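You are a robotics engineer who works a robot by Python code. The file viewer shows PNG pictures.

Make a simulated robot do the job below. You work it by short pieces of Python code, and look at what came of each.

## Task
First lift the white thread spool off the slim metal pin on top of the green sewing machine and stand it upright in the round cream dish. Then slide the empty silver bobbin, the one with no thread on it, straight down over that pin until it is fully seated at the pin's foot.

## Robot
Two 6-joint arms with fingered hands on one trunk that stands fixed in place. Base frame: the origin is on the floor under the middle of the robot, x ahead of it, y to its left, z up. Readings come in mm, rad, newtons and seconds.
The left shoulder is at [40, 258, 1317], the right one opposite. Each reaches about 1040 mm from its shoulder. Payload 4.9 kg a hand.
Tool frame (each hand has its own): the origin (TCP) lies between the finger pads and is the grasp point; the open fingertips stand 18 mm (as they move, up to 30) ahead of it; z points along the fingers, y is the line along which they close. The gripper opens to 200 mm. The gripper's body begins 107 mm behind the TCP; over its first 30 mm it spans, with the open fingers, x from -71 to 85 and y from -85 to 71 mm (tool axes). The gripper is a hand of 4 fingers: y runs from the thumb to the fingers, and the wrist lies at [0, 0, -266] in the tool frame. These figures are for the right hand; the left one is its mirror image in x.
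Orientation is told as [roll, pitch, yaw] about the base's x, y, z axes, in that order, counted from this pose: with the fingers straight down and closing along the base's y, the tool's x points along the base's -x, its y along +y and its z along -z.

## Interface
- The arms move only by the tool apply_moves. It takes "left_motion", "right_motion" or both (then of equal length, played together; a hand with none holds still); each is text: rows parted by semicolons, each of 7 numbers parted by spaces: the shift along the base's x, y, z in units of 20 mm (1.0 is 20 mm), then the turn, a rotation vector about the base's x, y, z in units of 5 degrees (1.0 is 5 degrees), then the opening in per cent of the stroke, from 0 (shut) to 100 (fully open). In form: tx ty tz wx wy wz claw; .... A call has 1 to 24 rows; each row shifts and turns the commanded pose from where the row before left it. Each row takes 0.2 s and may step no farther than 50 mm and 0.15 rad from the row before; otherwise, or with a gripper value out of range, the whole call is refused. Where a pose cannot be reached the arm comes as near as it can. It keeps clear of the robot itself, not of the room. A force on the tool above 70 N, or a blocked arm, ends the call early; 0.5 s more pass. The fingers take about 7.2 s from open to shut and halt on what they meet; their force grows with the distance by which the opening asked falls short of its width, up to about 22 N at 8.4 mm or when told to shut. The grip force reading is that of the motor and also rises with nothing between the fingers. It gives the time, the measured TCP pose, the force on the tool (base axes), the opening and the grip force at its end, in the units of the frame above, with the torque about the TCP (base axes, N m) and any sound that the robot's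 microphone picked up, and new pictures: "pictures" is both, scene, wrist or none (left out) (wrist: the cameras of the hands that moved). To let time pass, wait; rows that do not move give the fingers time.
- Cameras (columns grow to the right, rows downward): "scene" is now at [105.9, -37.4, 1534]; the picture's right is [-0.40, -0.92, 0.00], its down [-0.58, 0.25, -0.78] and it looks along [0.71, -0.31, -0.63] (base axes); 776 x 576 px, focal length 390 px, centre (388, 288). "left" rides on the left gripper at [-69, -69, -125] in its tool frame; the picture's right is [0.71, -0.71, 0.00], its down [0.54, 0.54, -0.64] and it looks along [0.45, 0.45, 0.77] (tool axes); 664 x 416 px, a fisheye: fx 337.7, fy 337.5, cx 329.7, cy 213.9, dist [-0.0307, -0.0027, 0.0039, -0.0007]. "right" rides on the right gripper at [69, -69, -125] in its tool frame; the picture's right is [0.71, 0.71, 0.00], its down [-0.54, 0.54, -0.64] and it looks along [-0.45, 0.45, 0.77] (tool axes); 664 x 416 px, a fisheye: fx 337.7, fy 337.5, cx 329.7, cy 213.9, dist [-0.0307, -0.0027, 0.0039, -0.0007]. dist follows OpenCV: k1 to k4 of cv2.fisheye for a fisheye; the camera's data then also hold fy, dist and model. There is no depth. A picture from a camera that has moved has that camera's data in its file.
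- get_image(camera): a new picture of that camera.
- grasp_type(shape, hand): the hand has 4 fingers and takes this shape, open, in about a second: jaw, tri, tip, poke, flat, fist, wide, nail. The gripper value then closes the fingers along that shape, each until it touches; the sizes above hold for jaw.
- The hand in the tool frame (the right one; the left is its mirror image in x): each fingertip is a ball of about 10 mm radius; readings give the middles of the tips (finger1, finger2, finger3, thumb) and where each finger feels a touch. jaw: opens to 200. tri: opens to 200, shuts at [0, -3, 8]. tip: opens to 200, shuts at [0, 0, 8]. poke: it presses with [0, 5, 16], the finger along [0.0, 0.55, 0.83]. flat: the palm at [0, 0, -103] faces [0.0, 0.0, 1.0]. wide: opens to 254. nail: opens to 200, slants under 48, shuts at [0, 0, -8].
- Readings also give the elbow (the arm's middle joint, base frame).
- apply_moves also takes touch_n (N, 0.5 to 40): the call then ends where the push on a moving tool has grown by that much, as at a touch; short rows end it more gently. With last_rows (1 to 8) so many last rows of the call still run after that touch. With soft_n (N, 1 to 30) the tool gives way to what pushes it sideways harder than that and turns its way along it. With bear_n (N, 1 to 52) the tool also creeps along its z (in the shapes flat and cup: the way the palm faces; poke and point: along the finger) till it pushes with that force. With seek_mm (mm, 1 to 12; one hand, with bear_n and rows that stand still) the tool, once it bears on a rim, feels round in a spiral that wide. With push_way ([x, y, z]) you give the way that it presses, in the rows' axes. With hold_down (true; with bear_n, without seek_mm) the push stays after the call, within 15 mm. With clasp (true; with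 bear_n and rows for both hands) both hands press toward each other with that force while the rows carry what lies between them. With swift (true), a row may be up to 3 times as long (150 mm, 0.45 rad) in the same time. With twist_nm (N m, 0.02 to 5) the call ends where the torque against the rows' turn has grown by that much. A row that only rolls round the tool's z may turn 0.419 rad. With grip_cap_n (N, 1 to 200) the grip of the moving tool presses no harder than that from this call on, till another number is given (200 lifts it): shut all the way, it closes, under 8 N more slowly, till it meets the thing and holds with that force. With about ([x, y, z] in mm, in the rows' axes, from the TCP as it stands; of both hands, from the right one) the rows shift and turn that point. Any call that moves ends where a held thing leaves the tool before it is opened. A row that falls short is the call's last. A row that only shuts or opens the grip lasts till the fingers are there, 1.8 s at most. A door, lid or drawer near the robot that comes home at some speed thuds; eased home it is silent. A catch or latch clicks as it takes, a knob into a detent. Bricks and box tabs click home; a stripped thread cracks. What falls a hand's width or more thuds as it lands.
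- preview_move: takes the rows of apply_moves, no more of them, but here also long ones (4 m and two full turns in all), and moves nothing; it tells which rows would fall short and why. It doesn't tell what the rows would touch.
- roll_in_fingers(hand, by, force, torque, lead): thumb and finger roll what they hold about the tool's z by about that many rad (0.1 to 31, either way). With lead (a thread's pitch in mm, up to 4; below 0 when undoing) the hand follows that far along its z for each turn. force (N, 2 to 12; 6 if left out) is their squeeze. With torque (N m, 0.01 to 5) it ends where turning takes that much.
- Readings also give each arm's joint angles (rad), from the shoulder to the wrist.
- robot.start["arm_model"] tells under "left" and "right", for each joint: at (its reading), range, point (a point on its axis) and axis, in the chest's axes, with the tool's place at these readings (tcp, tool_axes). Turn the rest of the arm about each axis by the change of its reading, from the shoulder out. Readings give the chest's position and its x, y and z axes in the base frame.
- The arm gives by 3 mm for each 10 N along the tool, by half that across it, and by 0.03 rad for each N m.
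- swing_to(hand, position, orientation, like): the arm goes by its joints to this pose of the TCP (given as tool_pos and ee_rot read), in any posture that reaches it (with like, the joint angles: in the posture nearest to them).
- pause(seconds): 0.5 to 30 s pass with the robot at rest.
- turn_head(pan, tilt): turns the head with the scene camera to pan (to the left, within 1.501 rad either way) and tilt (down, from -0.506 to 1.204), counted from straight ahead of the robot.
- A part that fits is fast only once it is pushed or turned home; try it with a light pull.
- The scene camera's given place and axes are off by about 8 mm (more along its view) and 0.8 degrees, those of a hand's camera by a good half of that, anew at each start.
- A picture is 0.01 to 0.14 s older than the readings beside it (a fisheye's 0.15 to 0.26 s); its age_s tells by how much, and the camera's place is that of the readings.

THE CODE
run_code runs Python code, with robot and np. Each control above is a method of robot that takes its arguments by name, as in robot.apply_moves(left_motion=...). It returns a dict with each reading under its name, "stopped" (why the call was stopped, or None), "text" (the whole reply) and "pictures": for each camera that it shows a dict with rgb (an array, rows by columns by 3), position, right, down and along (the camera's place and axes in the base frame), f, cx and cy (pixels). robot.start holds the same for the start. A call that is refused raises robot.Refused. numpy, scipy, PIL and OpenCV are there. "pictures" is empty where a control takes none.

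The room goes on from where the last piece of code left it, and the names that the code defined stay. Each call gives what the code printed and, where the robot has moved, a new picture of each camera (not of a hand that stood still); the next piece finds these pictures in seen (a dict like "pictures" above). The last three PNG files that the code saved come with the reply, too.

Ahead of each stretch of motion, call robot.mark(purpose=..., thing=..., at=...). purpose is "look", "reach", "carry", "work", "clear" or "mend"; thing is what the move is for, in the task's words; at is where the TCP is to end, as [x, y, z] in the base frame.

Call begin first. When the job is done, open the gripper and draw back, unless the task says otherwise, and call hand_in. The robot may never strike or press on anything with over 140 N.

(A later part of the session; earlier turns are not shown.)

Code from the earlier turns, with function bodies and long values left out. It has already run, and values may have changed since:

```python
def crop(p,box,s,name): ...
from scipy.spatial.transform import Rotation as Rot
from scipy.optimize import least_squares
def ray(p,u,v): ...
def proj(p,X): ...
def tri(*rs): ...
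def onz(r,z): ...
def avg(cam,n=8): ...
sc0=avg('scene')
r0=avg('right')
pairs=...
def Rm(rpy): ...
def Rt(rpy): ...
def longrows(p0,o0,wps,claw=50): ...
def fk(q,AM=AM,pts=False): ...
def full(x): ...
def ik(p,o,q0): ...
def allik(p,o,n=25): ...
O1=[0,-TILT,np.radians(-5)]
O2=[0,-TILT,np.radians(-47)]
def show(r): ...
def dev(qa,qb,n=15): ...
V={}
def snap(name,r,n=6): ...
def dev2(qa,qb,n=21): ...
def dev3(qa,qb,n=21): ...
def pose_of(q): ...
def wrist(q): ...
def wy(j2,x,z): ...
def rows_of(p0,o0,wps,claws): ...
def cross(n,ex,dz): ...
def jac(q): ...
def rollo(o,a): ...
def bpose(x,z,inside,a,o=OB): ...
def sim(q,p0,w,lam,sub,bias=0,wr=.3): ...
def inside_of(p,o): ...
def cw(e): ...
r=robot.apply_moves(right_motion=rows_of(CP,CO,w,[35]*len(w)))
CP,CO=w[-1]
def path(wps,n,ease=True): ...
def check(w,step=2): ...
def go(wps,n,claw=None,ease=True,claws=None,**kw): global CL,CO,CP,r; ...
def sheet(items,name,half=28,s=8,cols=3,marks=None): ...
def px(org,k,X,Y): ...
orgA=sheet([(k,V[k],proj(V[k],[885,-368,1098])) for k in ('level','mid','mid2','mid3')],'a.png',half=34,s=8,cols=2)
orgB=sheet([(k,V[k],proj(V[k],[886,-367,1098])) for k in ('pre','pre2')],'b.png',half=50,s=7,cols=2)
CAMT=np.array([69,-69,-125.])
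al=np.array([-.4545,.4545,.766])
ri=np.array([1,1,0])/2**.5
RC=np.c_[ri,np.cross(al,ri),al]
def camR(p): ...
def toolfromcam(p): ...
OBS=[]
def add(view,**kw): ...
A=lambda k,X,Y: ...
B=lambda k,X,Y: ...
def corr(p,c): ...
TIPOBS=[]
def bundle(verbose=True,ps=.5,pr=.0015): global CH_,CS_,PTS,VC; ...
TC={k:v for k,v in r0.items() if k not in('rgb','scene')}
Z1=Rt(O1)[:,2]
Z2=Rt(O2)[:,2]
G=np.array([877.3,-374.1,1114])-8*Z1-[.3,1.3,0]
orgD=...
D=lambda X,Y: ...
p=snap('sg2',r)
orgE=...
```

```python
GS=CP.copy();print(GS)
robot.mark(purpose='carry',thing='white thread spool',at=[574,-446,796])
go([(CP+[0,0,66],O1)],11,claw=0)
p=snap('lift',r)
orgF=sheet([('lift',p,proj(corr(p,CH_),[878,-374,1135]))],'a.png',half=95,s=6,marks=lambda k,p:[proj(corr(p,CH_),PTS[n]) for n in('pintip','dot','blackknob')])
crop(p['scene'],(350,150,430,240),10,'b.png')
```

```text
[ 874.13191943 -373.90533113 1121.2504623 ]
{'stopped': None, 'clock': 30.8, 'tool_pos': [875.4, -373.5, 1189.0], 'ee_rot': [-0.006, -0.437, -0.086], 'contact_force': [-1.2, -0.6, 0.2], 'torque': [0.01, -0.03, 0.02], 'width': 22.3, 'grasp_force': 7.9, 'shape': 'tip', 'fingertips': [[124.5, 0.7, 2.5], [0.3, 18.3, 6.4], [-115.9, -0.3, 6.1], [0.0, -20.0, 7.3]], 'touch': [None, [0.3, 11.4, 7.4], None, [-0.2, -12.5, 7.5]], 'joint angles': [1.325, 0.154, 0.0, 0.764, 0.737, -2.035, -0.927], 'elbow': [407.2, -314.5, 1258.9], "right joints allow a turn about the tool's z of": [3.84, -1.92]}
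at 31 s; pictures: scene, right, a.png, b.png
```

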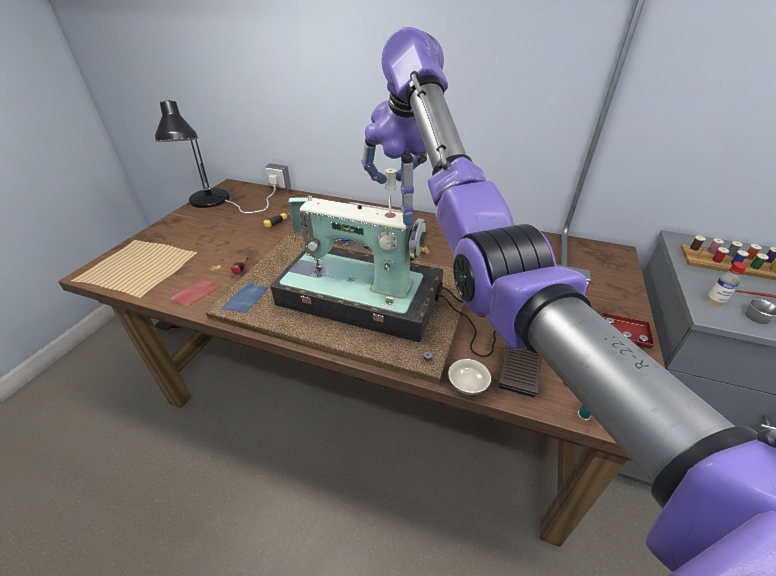

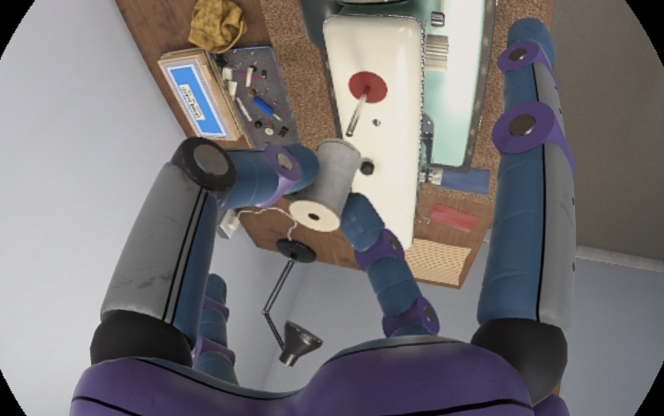

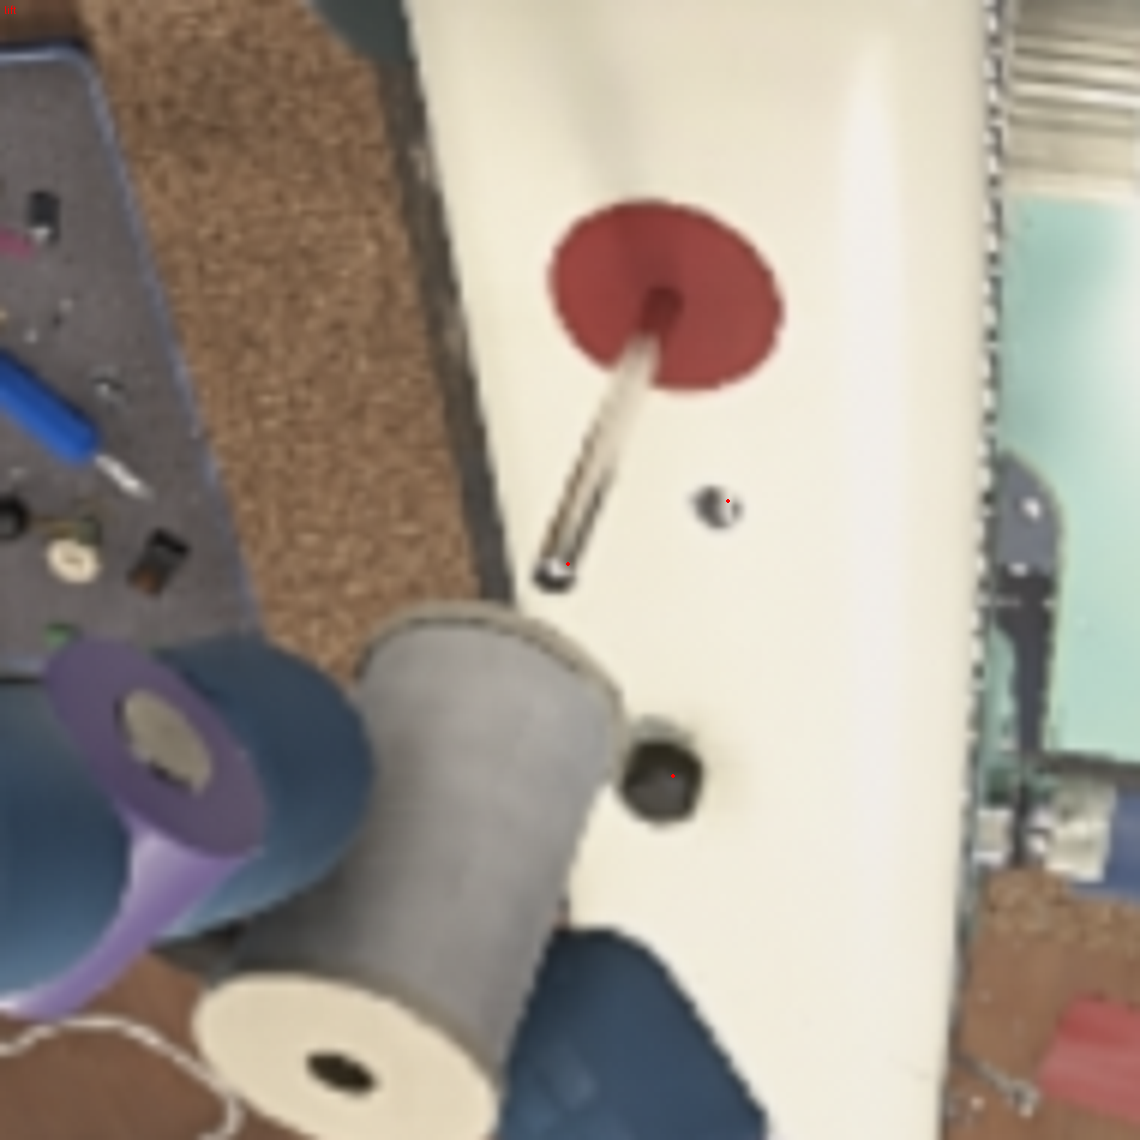

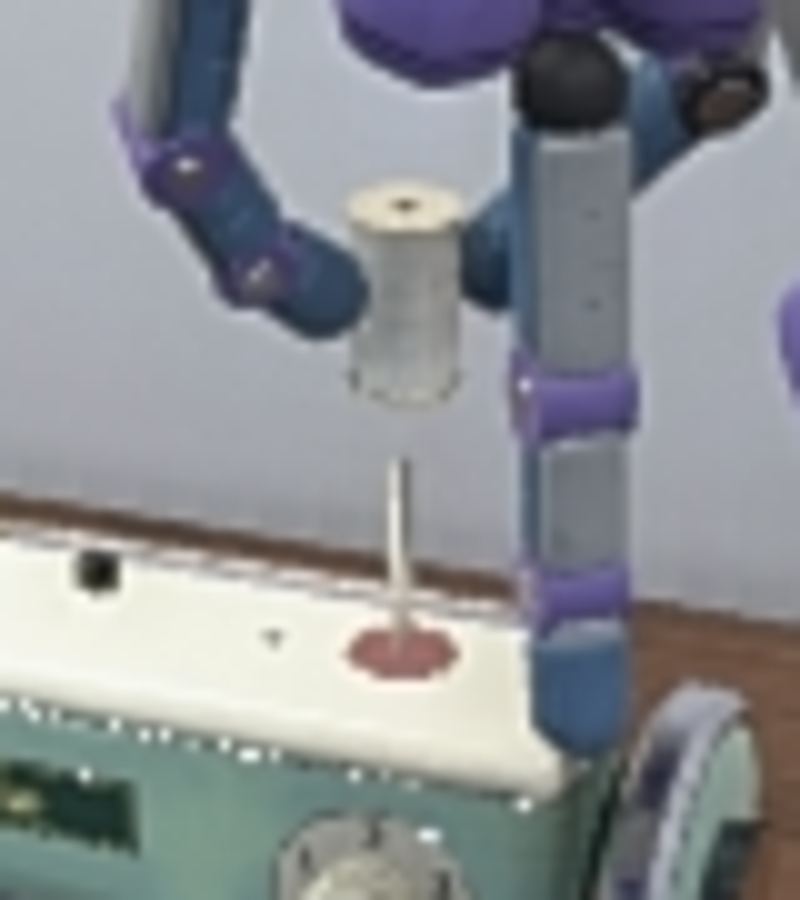

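```python
F=lambda X,Y:px(orgF,'lift',X,Y)
add('lift',pintip=F(555,571),dot=F(717,507),blackknob=F(662,781),felt=F(666,295));add('scene',felt=(350+40.2,150+65.2))
E=lambda X,Y:px(orgE,'sg2',X,Y)
for uv in ((440,391),(470,399),(500,407)):
    print(uv,[int(a) for a in sc0['rgb'][uv[1]-6:uv[1]+14,uv[0],0]])
crop(sc0,(380,350,540,430),7,'a.png')
OM=[0,-np.radians(36),np.radians(-20)]
wps=[([735,-405,1150],OM),([625,-432,1010],[0,-np.radians(32),np.radians(-38)]),([572,-444,880],O2)]
check(path(wps,22))
print(robot.preview_move(right_motion=rows_of(CP,CO,path(wps,22),[0]*22))['text'])
```

```text
(440, 391) [78, 102, 102, 115, 123, 107, 119, 117, 76, 70, 69, 73, 72, 69, 73, 71, 70, 48, 41, 41]
(470, 399) [108, 98, 55, 54, 62, 62, 62, 78, 94, 71, 70, 70, 69, 69, 65, 68, 69, 67, 44, 41]
(500, 407) [115, 120, 124, 125, 130, 134, 128, 129, 137, 85, 67, 68, 66, 67, 70, 72, 74, 66, 66, 46]
[ 864. -376. 1187.] [ 1.26  0.16  0.    0.89  0.79 -2.11 -0.87] 0.0 near [ 728. -362. 1134.] far [ 990. -389. 1261.]
[ 836. -382. 1184.] [ 1.13  0.18  0.    1.12  0.86 -2.22 -0.74] 0.0 near [ 702. -362. 1127.] far [ 958. -401. 1262.]
[ 797. -391. 1175.] [ 0.99  0.21  0.    1.37  0.93 -2.32 -0.6 ] 0.0 near [ 669. -362. 1111.] far [ 914. -416. 1260.]
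[ 755. -400. 1159.] [ 0.83  0.25  0.    1.61  0.96 -2.37 -0.47] 0.0 near [ 633. -362. 1087.] far [ 864. -434. 1251.]
[ 714. -410. 1136.] [ 0.7   0.29  0.    1.77  0.98 -2.41 -0.33] 0.0 near [ 598. -361. 1061.] far [ 817. -454. 1230.]
[ 676. -420. 1093.] [ 0.57  0.32  0.    1.87  0.99 -2.44 -0.2 ] 0.0 near [ 564. -358. 1022.] far [ 776. -475. 1185.]
[ 642. -428. 1041.] [ 0.43  0.35  0.    1.93  0.94 -2.39 -0.11] 0.0 near [ 536. -355.  972.] far [ 738. -494. 1131.]
[ 616. -434.  994.] [ 0.32  0.36  0.    1.95  0.89 -2.34 -0.05] 0.0 near [ 515. -351.  929.] far [ 709. -509. 1079.]
[ 597. -439.  951.] [ 0.24  0.38  0.    1.95  0.88 -2.28 -0.01] 0.0 near [ 498. -348.  892.] far [ 687. -521. 1032.]
[ 583. -442.  915.] [ 0.19  0.39  0.    1.93  0.85 -2.22  0.01] 0.0 near [ 487. -346.  860.] far [ 672. -530.  992.]
[ 575. -443.  889.] [ 0.15  0.38  0.    1.9   0.82 -2.17  0.02] 0.0 near [ 480. -344.  837.] far [ 662. -535.  962.]
[ 572. -444.  880.] [ 0.14  0.38  0.    1.89  0.81 -2.15  0.02] 0.0 near [ 478. -344.  829.] far [ 659. -537.  953.]
every row is in reach
right fingertips at the last pose, as now bent (base frame): [[497.0, -362.0, 825.0], [588.0, -433.0, 873.0], [647.0, -523.0, 922.0], [560.0, -459.0, 874.0]]
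at 31 s; pictures: scene, a.png
```

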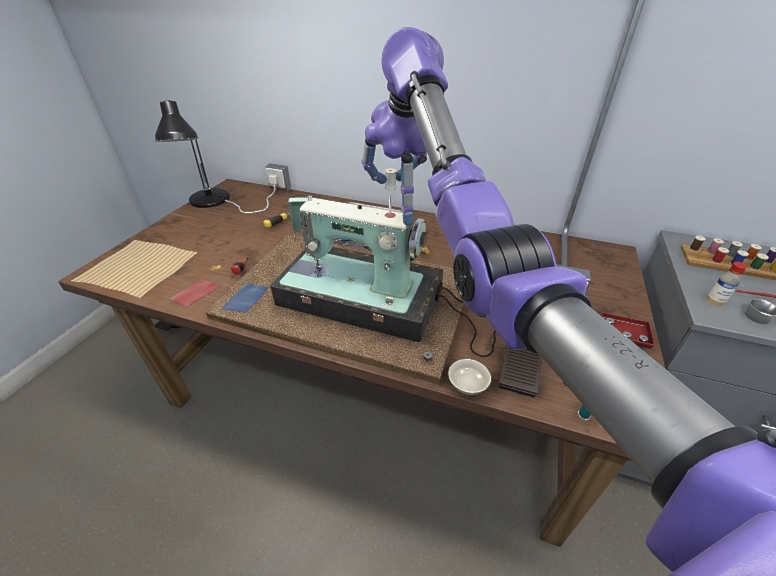

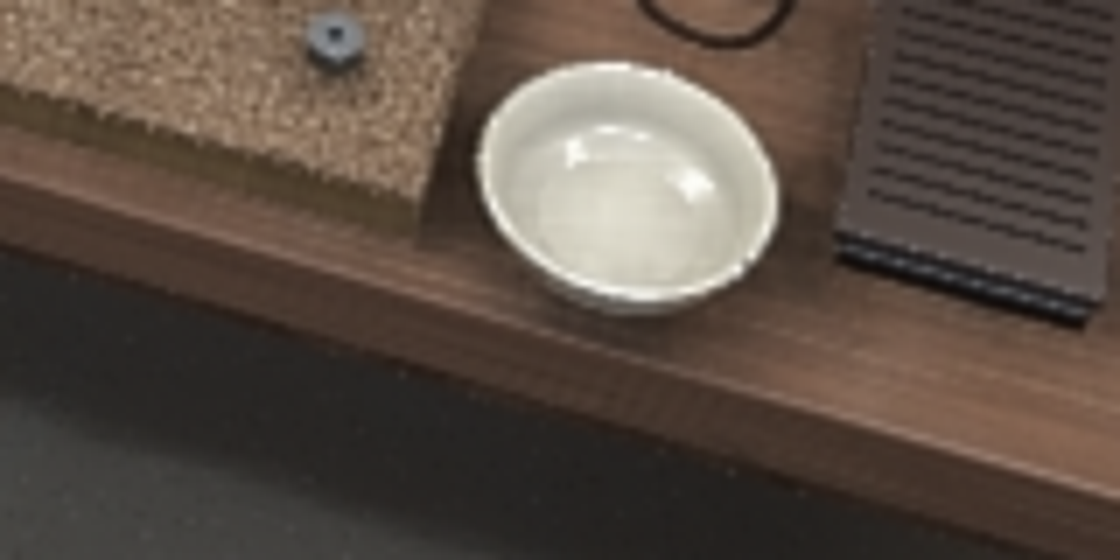

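```python
robot.mark(purpose='carry',thing='white thread spool',at=[574,-446,796])
go(wps,22,claw=0)
p=snap('dish',r)
crop(p,(180,20,560,300),3,'a.png')
```

```text
{'stopped': None, 'clock': 35.7, 'tool_pos': [572.1, -443.5, 880.1], 'ee_rot': [0.001, -0.436, -0.82], 'contact_force': [0.5, -0.1, 0.3], 'torque': [0.04, 0.01, 0.04], 'width': 22.3, 'grasp_force': 8.2, 'shape': 'tip', 'fingertips': [[125.0, 0.2, 3.4], [0.3, 18.3, 6.4], [-115.9, -0.3, 6.1], [0.0, -20.0, 7.3]], 'touch': [None, [-0.2, 11.6, 8.2], None, [-0.6, -12.9, 6.7]], 'joint angles': [0.15, 0.377, 0.0, 1.885, 0.808, -2.152, 0.016], 'elbow': [124.5, -397.7, 977.9], "right joints allow a turn about the tool's z of": [2.967, -2.967]}
at 36 s; pictures: scene, right, a.png
```

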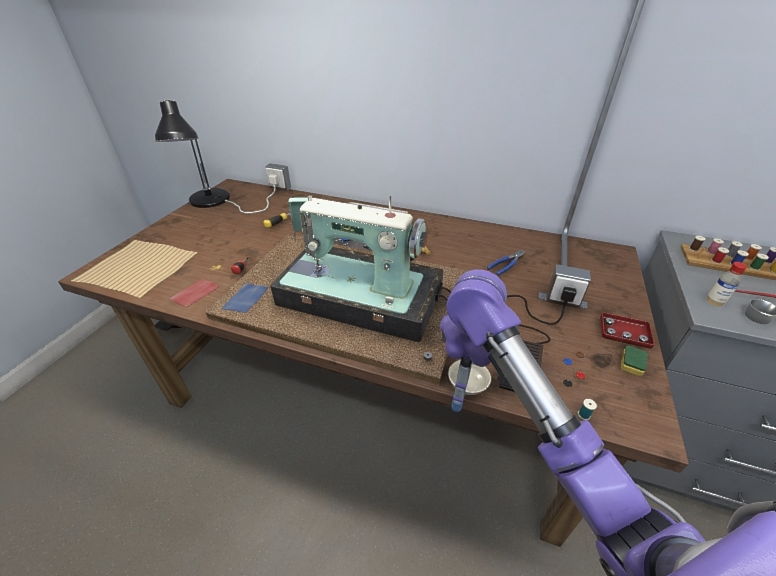

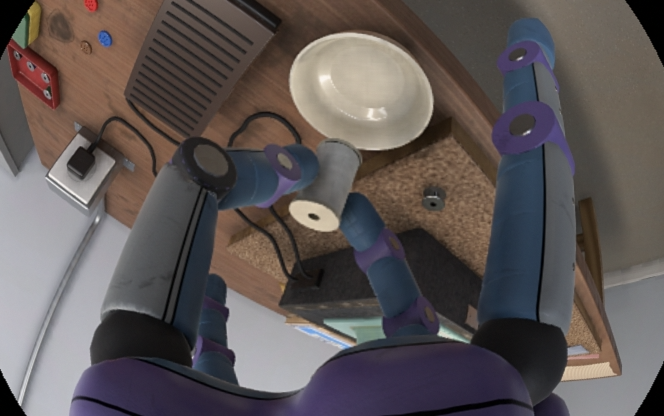

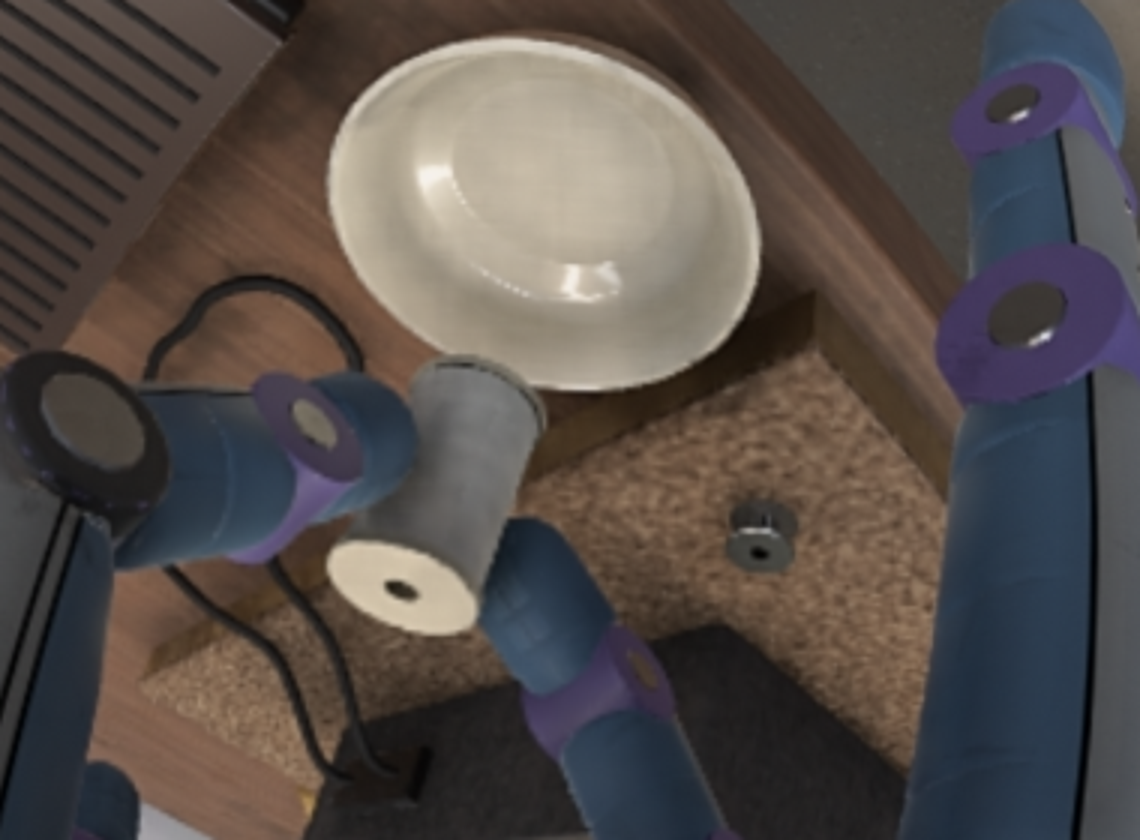

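```python
H=lambda X,Y:(180+X/3,20+Y/3)
add('dish',bobbin=H(760,553),matcorner=H(814,347),matlow=H(814,290),basecornerlow=H(722,622),matcorner2=H(138,686),blue=(105.5,38.7))
add('scene',matlow=(410+350/12,340+543/12));add('start',matlow=(280+62.5,80+47.0))
OBS[:]=[o for o in OBS if o[1]!='dishrim' and not(o[0]=='start' and o[1] in('bobbin','matcorner'))]
add('start',bobbin=(280+53.2,80+80.3),matcorner=(280+64.0,80+51.0))
s=bundle(ps=.8,pr=.002)
def cam(v): return corr(sc0,CS_) if v=='scene' else corr(V[v],CH_+VC.get(v,0))
def fitcirc(obs,x0,fixz=None):
    def f(x):
        z=x[2] if fixz is None else fixz;e=[]
        for v,u in obs:
            o,d=ray(cam(v),*u);t=(z-o[2])/d[2];e.append((np.linalg.norm((o+t*d)[:2]-x[:2])-x[3])/t*340)
        return e+[(x[2]-z)]
    s=least_squares(f,x0);return s.x.round(1),np.round(np.std(s.fun),2)
rim=[('dish',H(*a)) for a in((328,185),(365,91),(420,53),(505,35),(620,64),(700,118),(745,180),(761,245),(735,332),(680,373),(595,392),(400,322),(345,250))]
rim+=[('start',(280+a/10,80+b/10)) for a,b in((100,325),(355,90),(611,320),(360,557),(170,160),(540,488))]
rim+=[('scene',(410+a/12,340+b/12)) for a,b in((457,395),(690,226),(975,465),(745,638))]
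print('rim',fitcirc(rim,[577,-448,788,50]))
fl=[('dish',H(*a)) for a in((453,150),(480,97),(545,80),(630,107),(672,185),(650,240),(585,262),(495,225))]
fl+=[('start',(280+a/10,80+b/10)) for a,b in((360,158),(492,280),(240,280))]
print('floor',fitcirc(fl,[577,-448,765,28]))
zt=PTS['matlow'][2]
print('edge',onz(ray(cam('scene'),500,410),zt),onz(ray(cam('scene'),440,393),zt),onz(ray(cam('dish'),*H(900,320)),zt),onz(ray(cam('dish'),*H(700,70)),zt))
```

```text
hand [ 1.3996e+00 -9.3220e-01 -5.8927e+00 -2.2000e-03  5.0000e-03  2.3000e-03] [1.4065 1.3679 1.2815 0.0024 0.0022 0.0024]
scene [-3.9393e+00 -9.0823e+00  9.5190e-01 -5.0000e-04 -2.3000e-03  3.5000e-03] [3.3348e+00 4.4284e+00 2.3159e+00 4.6000e-03 3.5000e-03 2.9000e-03]
rms px 0.2840197945988853
basecorner [ 712.5 -385.4  868.8] [2.  1.5 2.5]
basecornerlow [ 720.6 -387.2  790.2] [2.1 1.4 2.1]
black [ 482.4 -674.1  754.9] [2.2 2.2 4.2]
blackknob [ 938.4 -319.3 1089.7] [1.6 1.4 1.3]
blue [ 534.2 -722.4  756.9] [1.9 2.  2.5]
bobbin [ 667.2 -382.9  798.6] [1.6 1.3 2. ]
dot [ 896.9 -348.5 1086.1] [1.3 1.3 1.3]
felt [ 879.3 -373.9 1084.1] [1.5 1.4 1.8]
matcorner [ 602.1 -381.7  782.7] [1.9 1.3 2.5]
matcorner2 [ 923.1 -683.3  788.3] [3.1 2.2 2.9]
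matlow [ 604.4 -382.5  758.1] [1.9 1.4 2.7]
pintip [ 879.3 -373.9 1133.5] [1.3 1.4 1.2]
red [ 487.6 -719.8  755.4] [2.3 2.5 4.5]
spooltop [ 877.8 -374.4 1128.4] [1.3 1.4 1.2]
  big sg pintip [ 0.1 -1.1]
  big sg spooltop [-0.1  0.8]
  big scene matlow [-0.2 -1. ]
rim (array([ 579. , -448.7,  787.8,   50.6]), np.float64(0.44))
floor (array([ 575.4, -447.5,  767.2,   26.7]), np.float64(0.7))
edge [ 485.2 -475.   758.1] [ 581.1 -372.1  758.1] [ 608.  -358.3  758.1] [ 546.2 -417.6  758.1]
at 36 s; pictures: none, as the robot has not moved
```

```python
Dp=np.array([578,-448.3,0])-8*Z2
robot.mark(purpose='carry',thing='white thread spool',at=[round(Dp[0]),round(Dp[1]),799])
go([([Dp[0],Dp[1],810],O2)],7,claw=0)
go([([Dp[0],Dp[1],791],O2)],12,claw=0,ease=False,touch_n=2)
print(r['text'])
p=snap('dish2',r)
crop(p,(180,40,560,320),3,'a.png')
crop(p['scene'],(420,330,520,420),9,'b.png')
```

```text
{'stopped': None, 'clock': 37.4, 'tool_pos': [577.9, -443.4, 810.2], 'ee_rot': [0.001, -0.436, -0.82], 'contact_force': [-1.6, 0.5, 0.3], 'torque': [0.01, 0.04, -0.02], 'width': 22.3, 'grasp_force': 7.9, 'shape': 'tip', 'fingertips': [[125.0, 0.2, 3.4], [0.3, 18.3, 6.4], [-115.9, -0.3, 6.1], [0.0, -20.0, 7.3]], 'touch': [None, [0.3, 11.4, 8.2], None, [0.1, -12.8, 7.1]], 'joint angles': [0.105, 0.323, 0.0, 1.761, 0.618, -1.908, -0.122], 'elbow': [110.4, -377.6, 968.9], "right joints allow a turn about the tool's z of": [3.142, -2.793]}
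{'stopped': "stopped in row 9 (right hand): the force on the tool changed by as much as was asked; the commanded pose now lies on the row's line, as far along as the tool got", 'clock': 39.8, 'tool_pos': [577.7, -444.7, 801.1], 'ee_rot': [0.003, -0.437, -0.819], 'contact_force': [0.0, 0.6, 1.5], 'torque': [-0.01, 0.0, -0.02], 'width': 22.3, 'grasp_force': 8.1, 'shape': 'tip', 'fingertips': [[125.0, 0.2, 3.4], [0.3, 18.3, 6.4], [-115.9, -0.3, 6.1], [0.0, -20.0, 7.3]], 'touch': [None, [0.2, 10.8, 6.8], None, [0.3, -12.8, 7.2]], 'joint angles': [0.099, 0.318, 0.0, 1.744, 0.595, -1.874, -0.138], 'elbow': [111.0, -374.4, 966.8], "right joints allow a turn about the tool's z of": [3.142, -2.793]}
!! ended early
clock: 39.8
left_tool_pos: [328.3, 364.0, 1283.1]
left_ee_rot: [0.0, 0.0, 0.001]
left_contact_force: [-0.4, 0.2, -0.1]
left_torque: [0.0, 0.0, 0.02]
left_width: 199.8
left_grasp_force: 0.1
left_shape: jaw
left_fingertips: [[-109.9, -0.2, 8.1], [1.1, 110.4, 7.6], [110.2, -0.1, 8.4], [0.2, -110.6, 7.9]]
left_joint angles: [0.419, 2.297, 0.0, 2.272, -1.316, 1.796, -1.625]
left_elbow: [-31.9, 538.1, 1558.4]
right_tool_pos: [577.7, -444.7, 801.1]
right_ee_rot: [0.003, -0.437, -0.819]
right_contact_force: [0.0, 0.6, 1.5]
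right_torque: [-0.01, 0.0, -0.02]
right_width: 22.3
right_grasp_force: 8.1
right_shape: tip
right_fingertips: [[125.0, 0.2, 3.4], [0.3, 18.3, 6.4], [-115.9, -0.3, 6.1], [0.0, -20.0, 7.3]]
right_touch: [-, [0.2, 10.8, 6.8], -, [0.3, -12.8, 7.2]]
right_joint angles: [0.099, 0.318, 0.0, 1.744, 0.595, -1.874, -0.138]
right_elbow: [111.0, -374.4, 966.8]
right joints allow a turn about the tool's z of: [3.142, -2.793]
chest position: [1.8, 0.7, 1316.5]
chest axes: [[1.0, 0.0, 0.0], [0.0, 1.0, 0.0], [0.0, 0.0, 1.0]]
head pan, tilt: [-0.41, 0.684]
stops so far: 1
stopped in row 9 (right hand): the force on the tool changed by as much as was asked; the commanded pose now lies on the row's line, as far along as the tool got
at 40 s; pictures: scene, right, a.png, b.png
```

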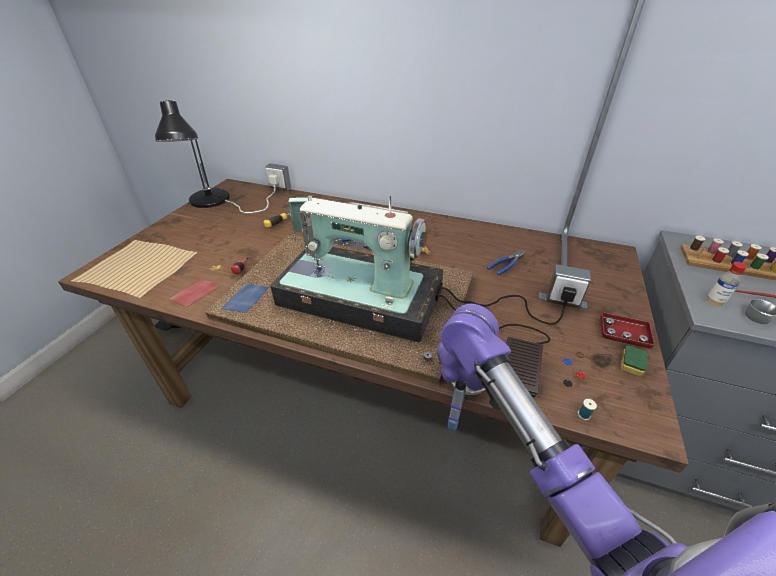

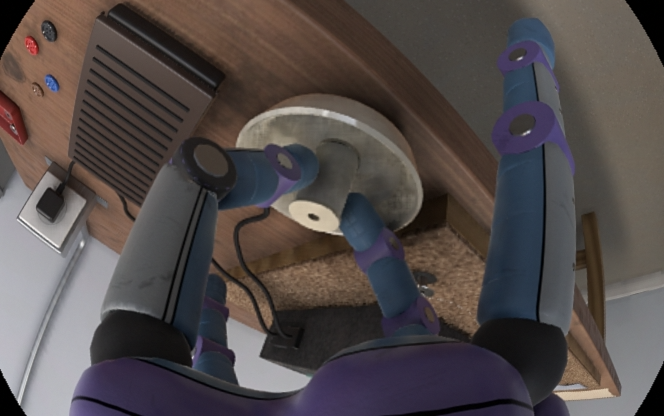

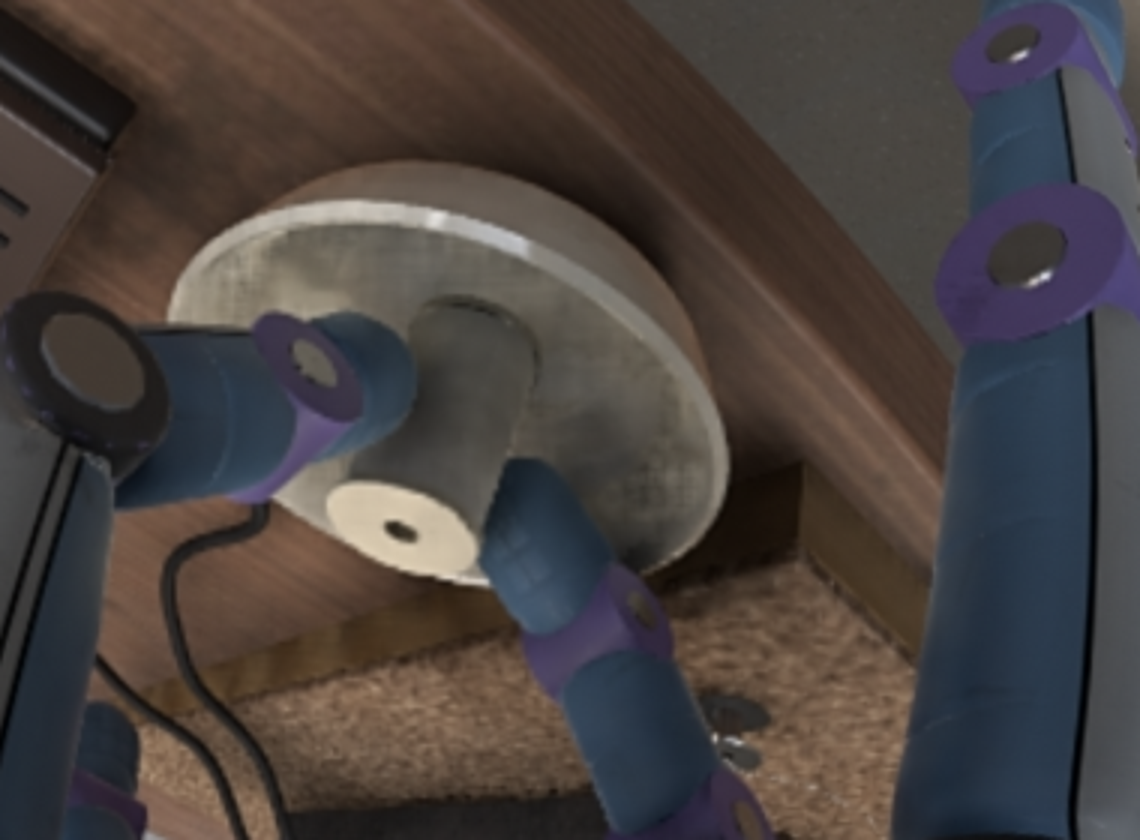

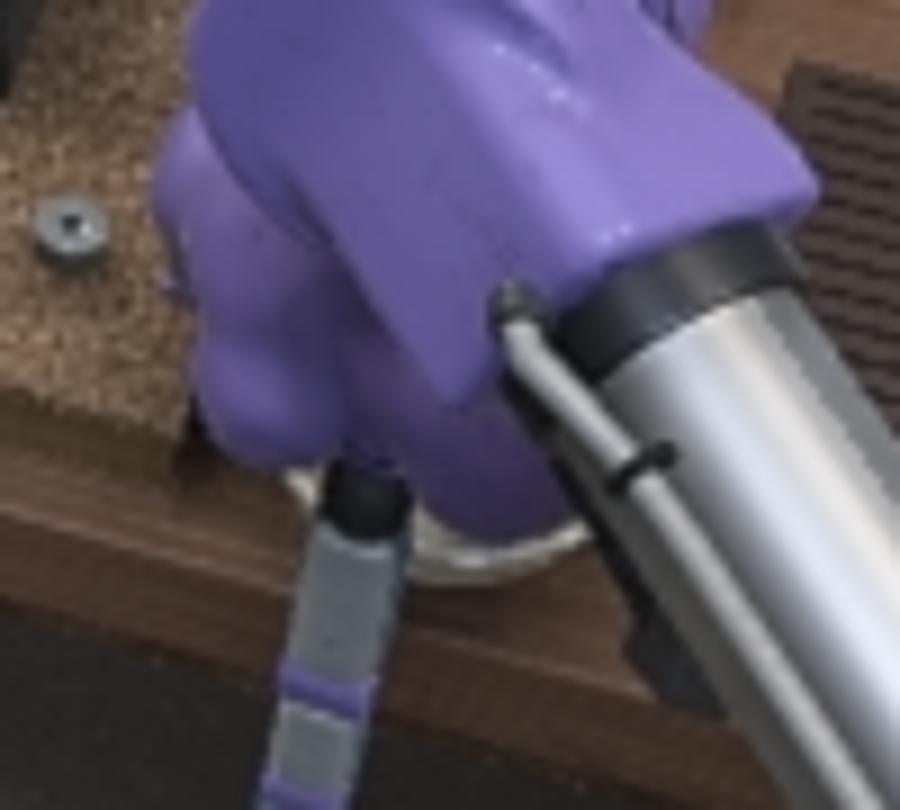

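```python
CP=np.array([Dp[0],Dp[1],800.3]);CL=0
robot.mark(purpose='clear',thing='white thread spool',at=[round(Dp[0]),round(Dp[1]),850])
w=[(CP+[0,0,z],O2) for z in (0,0,0,0,2,6,13,22,33,45)]
r=robot.apply_moves(right_motion=rows_of(CP,CO,w,[14,18,18,18,19,20,20,20,20,20]));show(r)
CP=w[-1][0];CL=20
p=snap('dish3',r)
crop(p,(180,40,560,320),3,'a.png')
```

```text
{'stopped': None, 'clock': 43.2, 'tool_pos': [576.1, -443.6, 845.6], 'ee_rot': [0.002, -0.438, -0.821], 'contact_force': [0.6, -0.3, 0.1], 'torque': [0.04, 0.0, -0.01], 'width': 38.8, 'grasp_force': 0.0, 'shape': 'tip', 'fingertips': [[146.1, 0.0, -12.5], [0.0, 30.3, 8.0], [-145.0, -0.9, -11.4], [0.4, -30.6, 8.3]], 'joint angles': [0.127, 0.351, 0.0, 1.824, 0.707, -2.023, -0.061], 'elbow': [115.4, -386.0, 973.8], "right joints allow a turn about the tool's z of": [2.967, -2.793]}
at 43 s; pictures: scene, right, a.png
```

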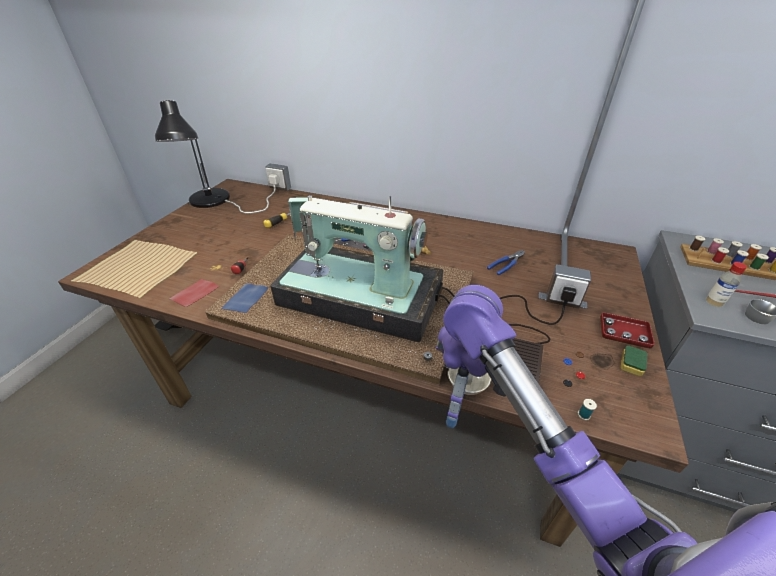

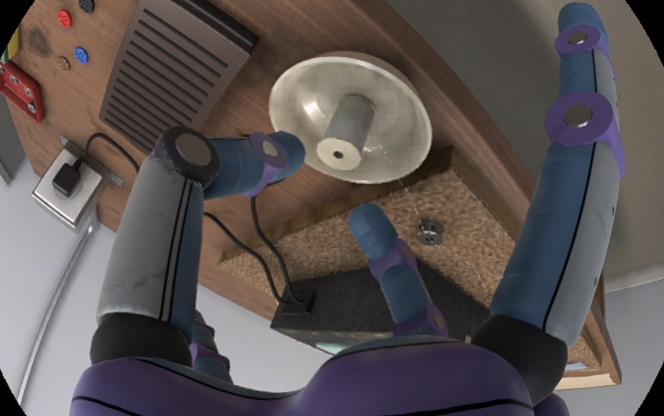

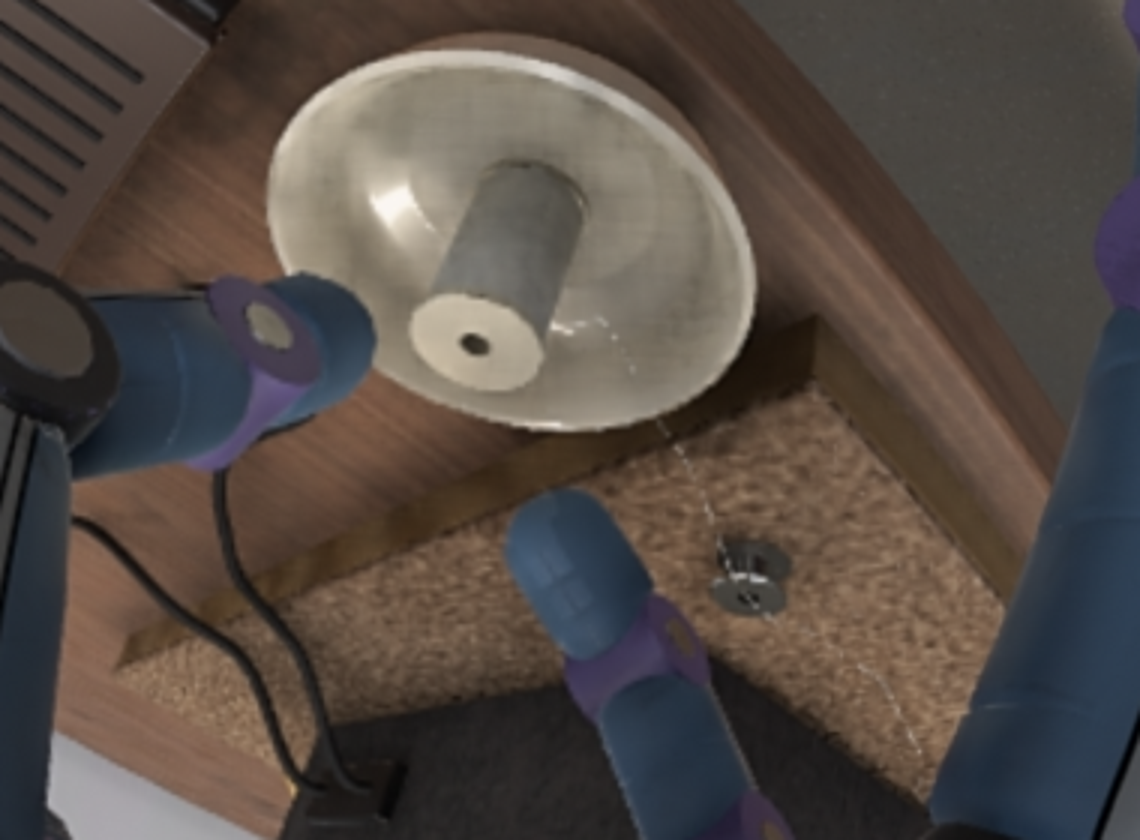

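```python
H2=lambda X,Y:(180+X/3,40+Y/3)
add('dish3',bobbin=H2(749,597),matcorner=H2(813,383),matlow=H2(816,313),blue=(82,55.3),red=(65,18.5))
add('dish2',matcorner=H2(798,556),matlow=H2(802,462),blue=(52.3,83.3),red=(32.2,45.7),black=(50,30.7))
Bp=np.array([667.2,-382.9,0])-8*Z2
robot.mark(purpose='reach',thing='empty silver bobbin',at=[round(Bp[0]),round(Bp[1]),804])
go([([625,-408,850],O2),([Bp[0]-.5,Bp[1]-1.5,832],O2)],10,claw=17)
p=snap('bob',r)
orgG=sheet([('bob',p,proj(cam('bob'),[667,-383,808]))],'a.png',half=80,s=7,marks=lambda k,p:[proj(cam('bob'),PTS['bobbin'])]+[proj(corr(TC,CH_),t) for t in p['tips']])
print(CP,toolfromcam(p)[0])
```

```text
{'stopped': None, 'clock': 45.9, 'tool_pos': [666.3, -382.0, 832.8], 'ee_rot': [-0.001, -0.437, -0.82], 'contact_force': [-0.2, -1.1, -0.5], 'torque': [0.0, 0.0, 0.01], 'width': 34.2, 'grasp_force': 0.1, 'shape': 'tip', 'fingertips': [[146.1, 0.0, -12.5], [-0.7, 27.5, 8.0], [-146.3, 0.4, -12.8], [-0.5, -27.1, 8.6]], 'joint angles': [0.358, 0.099, 0.0, 1.527, 0.405, -1.918, -0.188], 'elbow': [200.5, -295.2, 981.5], "right joints allow a turn about the tool's z of": [3.142, -2.793]}
[ 664.39420031 -381.92733256  832.        ] [ 666.82033053 -381.48140512  833.06181565]
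at 46 s; pictures: scene, right, a.png
```

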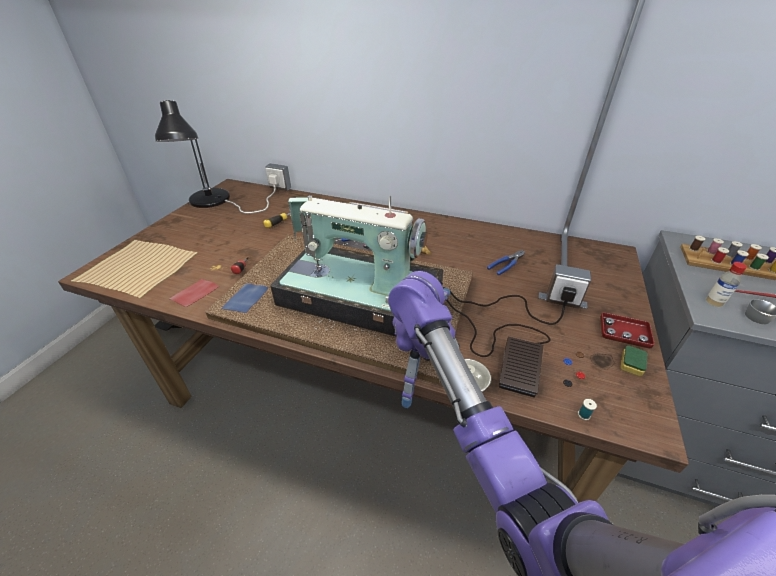

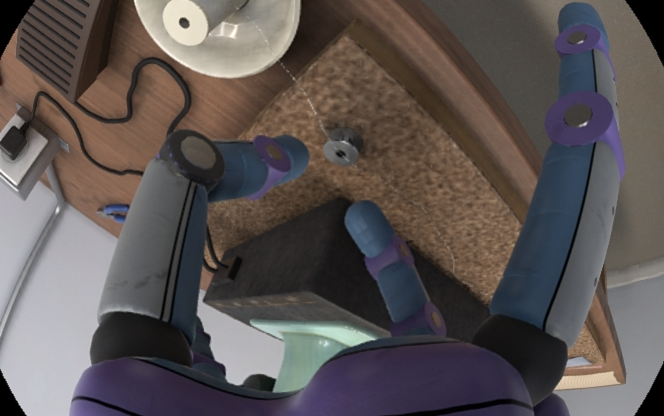

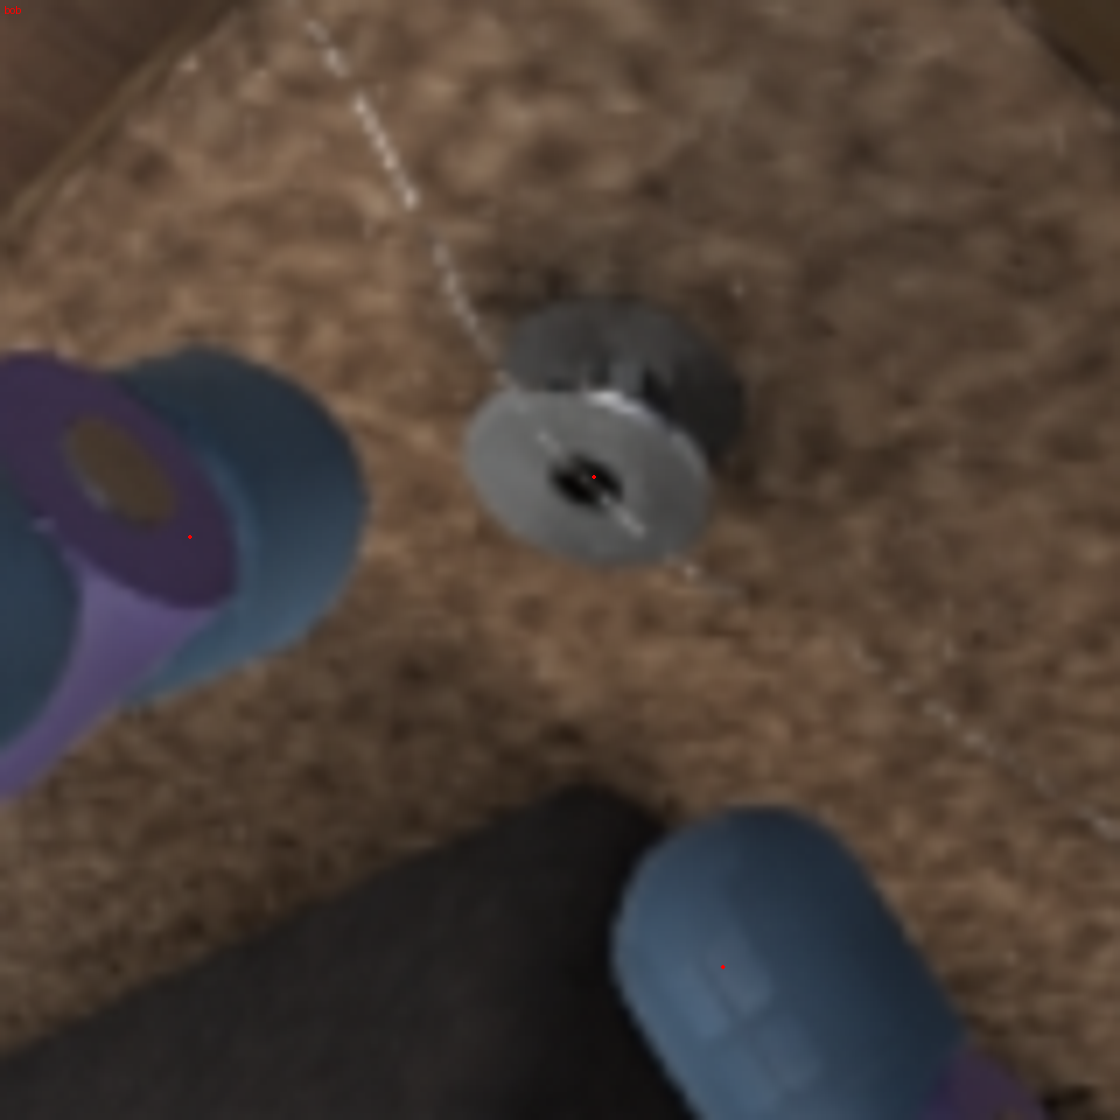

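```python
Gx=lambda X,Y:px(orgG,'bob',X,Y)
add('bob',bobbin=Gx(587,481),basecornerlow=Gx(592,785))
crop(V['bob'],(325,5,375,55),14,'a.png')
UP=Rt(O1).T@[0,0,1.];print(UP)
def spoolcon(ct,C,P):
    o,d=ray(ct,*F(341,1073));n=np.cross(d,UP);n/=np.linalg.norm(n)
    return (np.array([0.1,-.7,7.5])-o)@n/.5
TIPOBS[:]=[spoolcon]
print('before',spoolcon(corr(TC,CH_),0,0)*.5)
s=bundle(ps=.8,pr=.002)
print('after',spoolcon(corr(TC,CH_),0,0)*.5)
def tooltrue(v): 
    c=cam(v);ct=corr(TC,CH_);T=camR(c)@camR(ct).T;return c['position']-T@ct['position'],T
for v in ('sg','lift','dish','dish3','bob'): print(v,tooltrue(v)[0].round(1),V[v]['tp'],toolfromcam(V[v])[0].round(1))
top=[('bob',Gx(*a)) for a in((464,452),(500,393),(560,390),(680,438),(713,500),(690,550),(620,568),(520,535))]
print(fitcirc(top,[667,-383,798,10],PTS['bobbin'][2]))
print(fitcirc([('bob',Gx(*a)) for a in((551,472),(578,455),(622,488),(597,506))],[667,-383,798,3],PTS['bobbin'][2]))
bot=[('bob',Gx(*a)) for a in((507,355),(535,315),(600,297),(680,320),(730,365),(746,410),(728,455))]
for z in (786,787,788,789): print(fitcirc(bot,[667,-383,z,10],z))
X,T=tooltrue('bob');print('bobbin - pinch',PTS['bobbin']-(X+T@[0,0,8]))
```

```text
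[-4.22618262e-01 -3.46944695e-18 -9.06307787e-01]
before -0.66084466394717
hand [ 1.9521e+00 -7.8820e-01 -5.8121e+00 -1.9000e-03  5.3000e-03  2.9000e-03] [0.7088 1.2009 1.0627 0.0022 0.0021 0.002 ]
scene [-4.9591e+00 -9.2289e+00  6.8120e-01 -1.1000e-03 -1.5000e-03  2.7000e-03] [3.3285e+00 4.2940e+00 2.0309e+00 4.3000e-03 3.5000e-03 2.2000e-03]
rms px 0.272936643970026
basecorner [ 711.8 -384.8  868.9] [1.9 0.9 2.4]
basecornerlow [ 719.5 -386.8  790.8] [1.7 0.7 1.7]
black [ 480.8 -672.7  756.6] [1.4 1.4 1.9]
blackknob [ 938.3 -318.7 1089.3] [1.4 0.9 1.2]
blue [ 533.3 -721.1  757.8] [1.5 1.4 1.9]
bobbin [ 666.5 -382.3  799. ] [1.3 0.6 1.6]
dot [ 896.8 -347.9 1085.7] [1.2 0.8 1.2]
felt [ 879.1 -373.3 1083.8] [1.4 0.8 1.7]
matcorner [ 602.2 -381.1  781.8] [1.5 0.7 1.7]
matcorner2 [ 921.9 -682.5  788.7] [2.9 1.7 2.5]
matlow [ 603.7 -382.   758.4] [1.5 0.7 1.9]
pintip [ 879.2 -373.3 1133.1] [1.2 0.7 1.2]
red [ 486.5 -718.1  757.9] [1.5 1.4 1.9]
spooltop [ 877.7 -373.8 1128. ] [1.2 0.7 1.2]
  big sg pintip [ 0.1 -1.1]
  big sg spooltop [-0.1  0.8]
  big scene matlow [-0.2 -1.1]
after -0.07291106041614692
sg [ 875.1 -375.  1120.1] [ 873.  -374.6 1120. ] [ 874.8 -374.9 1120.3]
lift [ 875.1 -374.3 1187.5] [ 875.4 -373.5 1189. ] [ 875.7 -374.7 1187.8]
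dish [ 571.7 -442.9  880.7] [ 572.1 -443.5  880.1] [ 572.5 -442.7  880.1]
dish3 [ 575.8 -444.   845.1] [ 576.1 -443.6  845.6] [ 575.1 -444.2  844.8]
bob [ 666.6 -381.3  832.6] [ 666.3 -382.   832.8] [ 666.8 -381.5  833.1]
(array([ 666.4, -382.3,  799. ,   10.1]), np.float64(0.31))
(array([ 666.5, -382.3,  799. ,    2.9]), np.float64(0.03))
(array([ 669.1, -382.8,  786. ,   10.2]), np.float64(0.11))
(array([ 668.1, -382.5,  787. ,   10.1]), np.float64(0.11))
(array([ 667.1, -382.2,  788. ,   10. ]), np.float64(0.11))
(array([ 666. , -381.9,  789. ,   10. ]), np.float64(0.11))
bobbin - pinch [ -2.39587981   1.42140648 -26.38181445]
at 46 s; pictures: a.png
```

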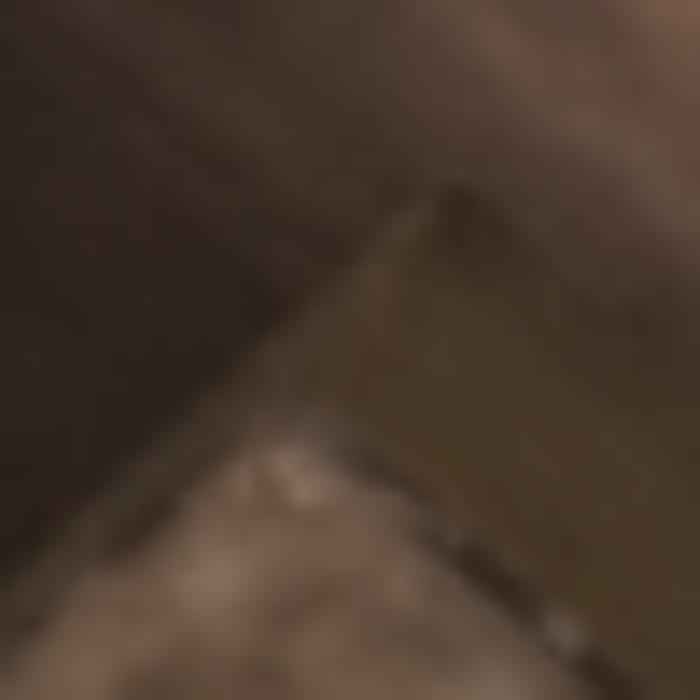

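```python
Bq=CP+[-2.4,1.4,0]
robot.mark(purpose='reach',thing='empty silver bobbin',at=[round(Bq[0]),round(Bq[1]),804])
zs=[828,823,818,814,811,809,807.5,806.3,805.2,804.2,803.2,802.2,801.2,800.2]
w=[(np.r_[CP[:2]+(Bq-CP)[:2]*min(1,(i+1)/2),z],O2) for i,z in enumerate(zs)]
r=robot.apply_moves(right_motion=rows_of(CP,CO,w,[17]*len(w)),touch_n=2);show(r)
CP=np.r_[Bq[:2],r['right_tool_pos'][2]] if r['stopped'] else w[-1][0]
p=snap('bob2',r)
orgH=sheet([('bob2',p,(335,190))],'a.png',half=70,s=8,marks=lambda k,p:[proj(cam('bob2'),PTS['bobbin']),proj(corr(TC,CH_),[0,0,8])]+[proj(corr(TC,CH_),t) for t in p['tips']])
print(CP,toolfromcam(p)[0])
```

```text
{'stopped': "stopped in row 8 (right hand): the force on the tool changed by as much as was asked; the commanded pose now lies on the row's line, as far along as the tool got", 'clock': 48.0, 'tool_pos': [663.9, -379.7, 810.1], 'ee_rot': [0.001, -0.437, -0.82], 'contact_force': [-0.8, 0.2, 0.7], 'torque': [0.0, 0.04, 0.02], 'width': 34.2, 'grasp_force': 0.1, 'shape': 'tip', 'fingertips': [[146.1, 0.0, -12.5], [-0.7, 27.5, 8.0], [-146.3, 0.4, -12.8], [-0.5, -27.1, 8.6]], 'touch': [None, [6.4, 25.2, 18.8], None, [5.5, -28.3, 19.9]], 'joint angles': [0.339, 0.093, 0.0, 1.499, 0.365, -1.852, -0.208], 'elbow': [192.1, -292.7, 976.1], "right joints allow a turn about the tool's z of": [3.142, -2.793]}
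[ 661.99420031 -380.52733256  810.1       ] [ 663.91785568 -379.45626347  809.73546447]
at 48 s; pictures: scene, right, a.png
```

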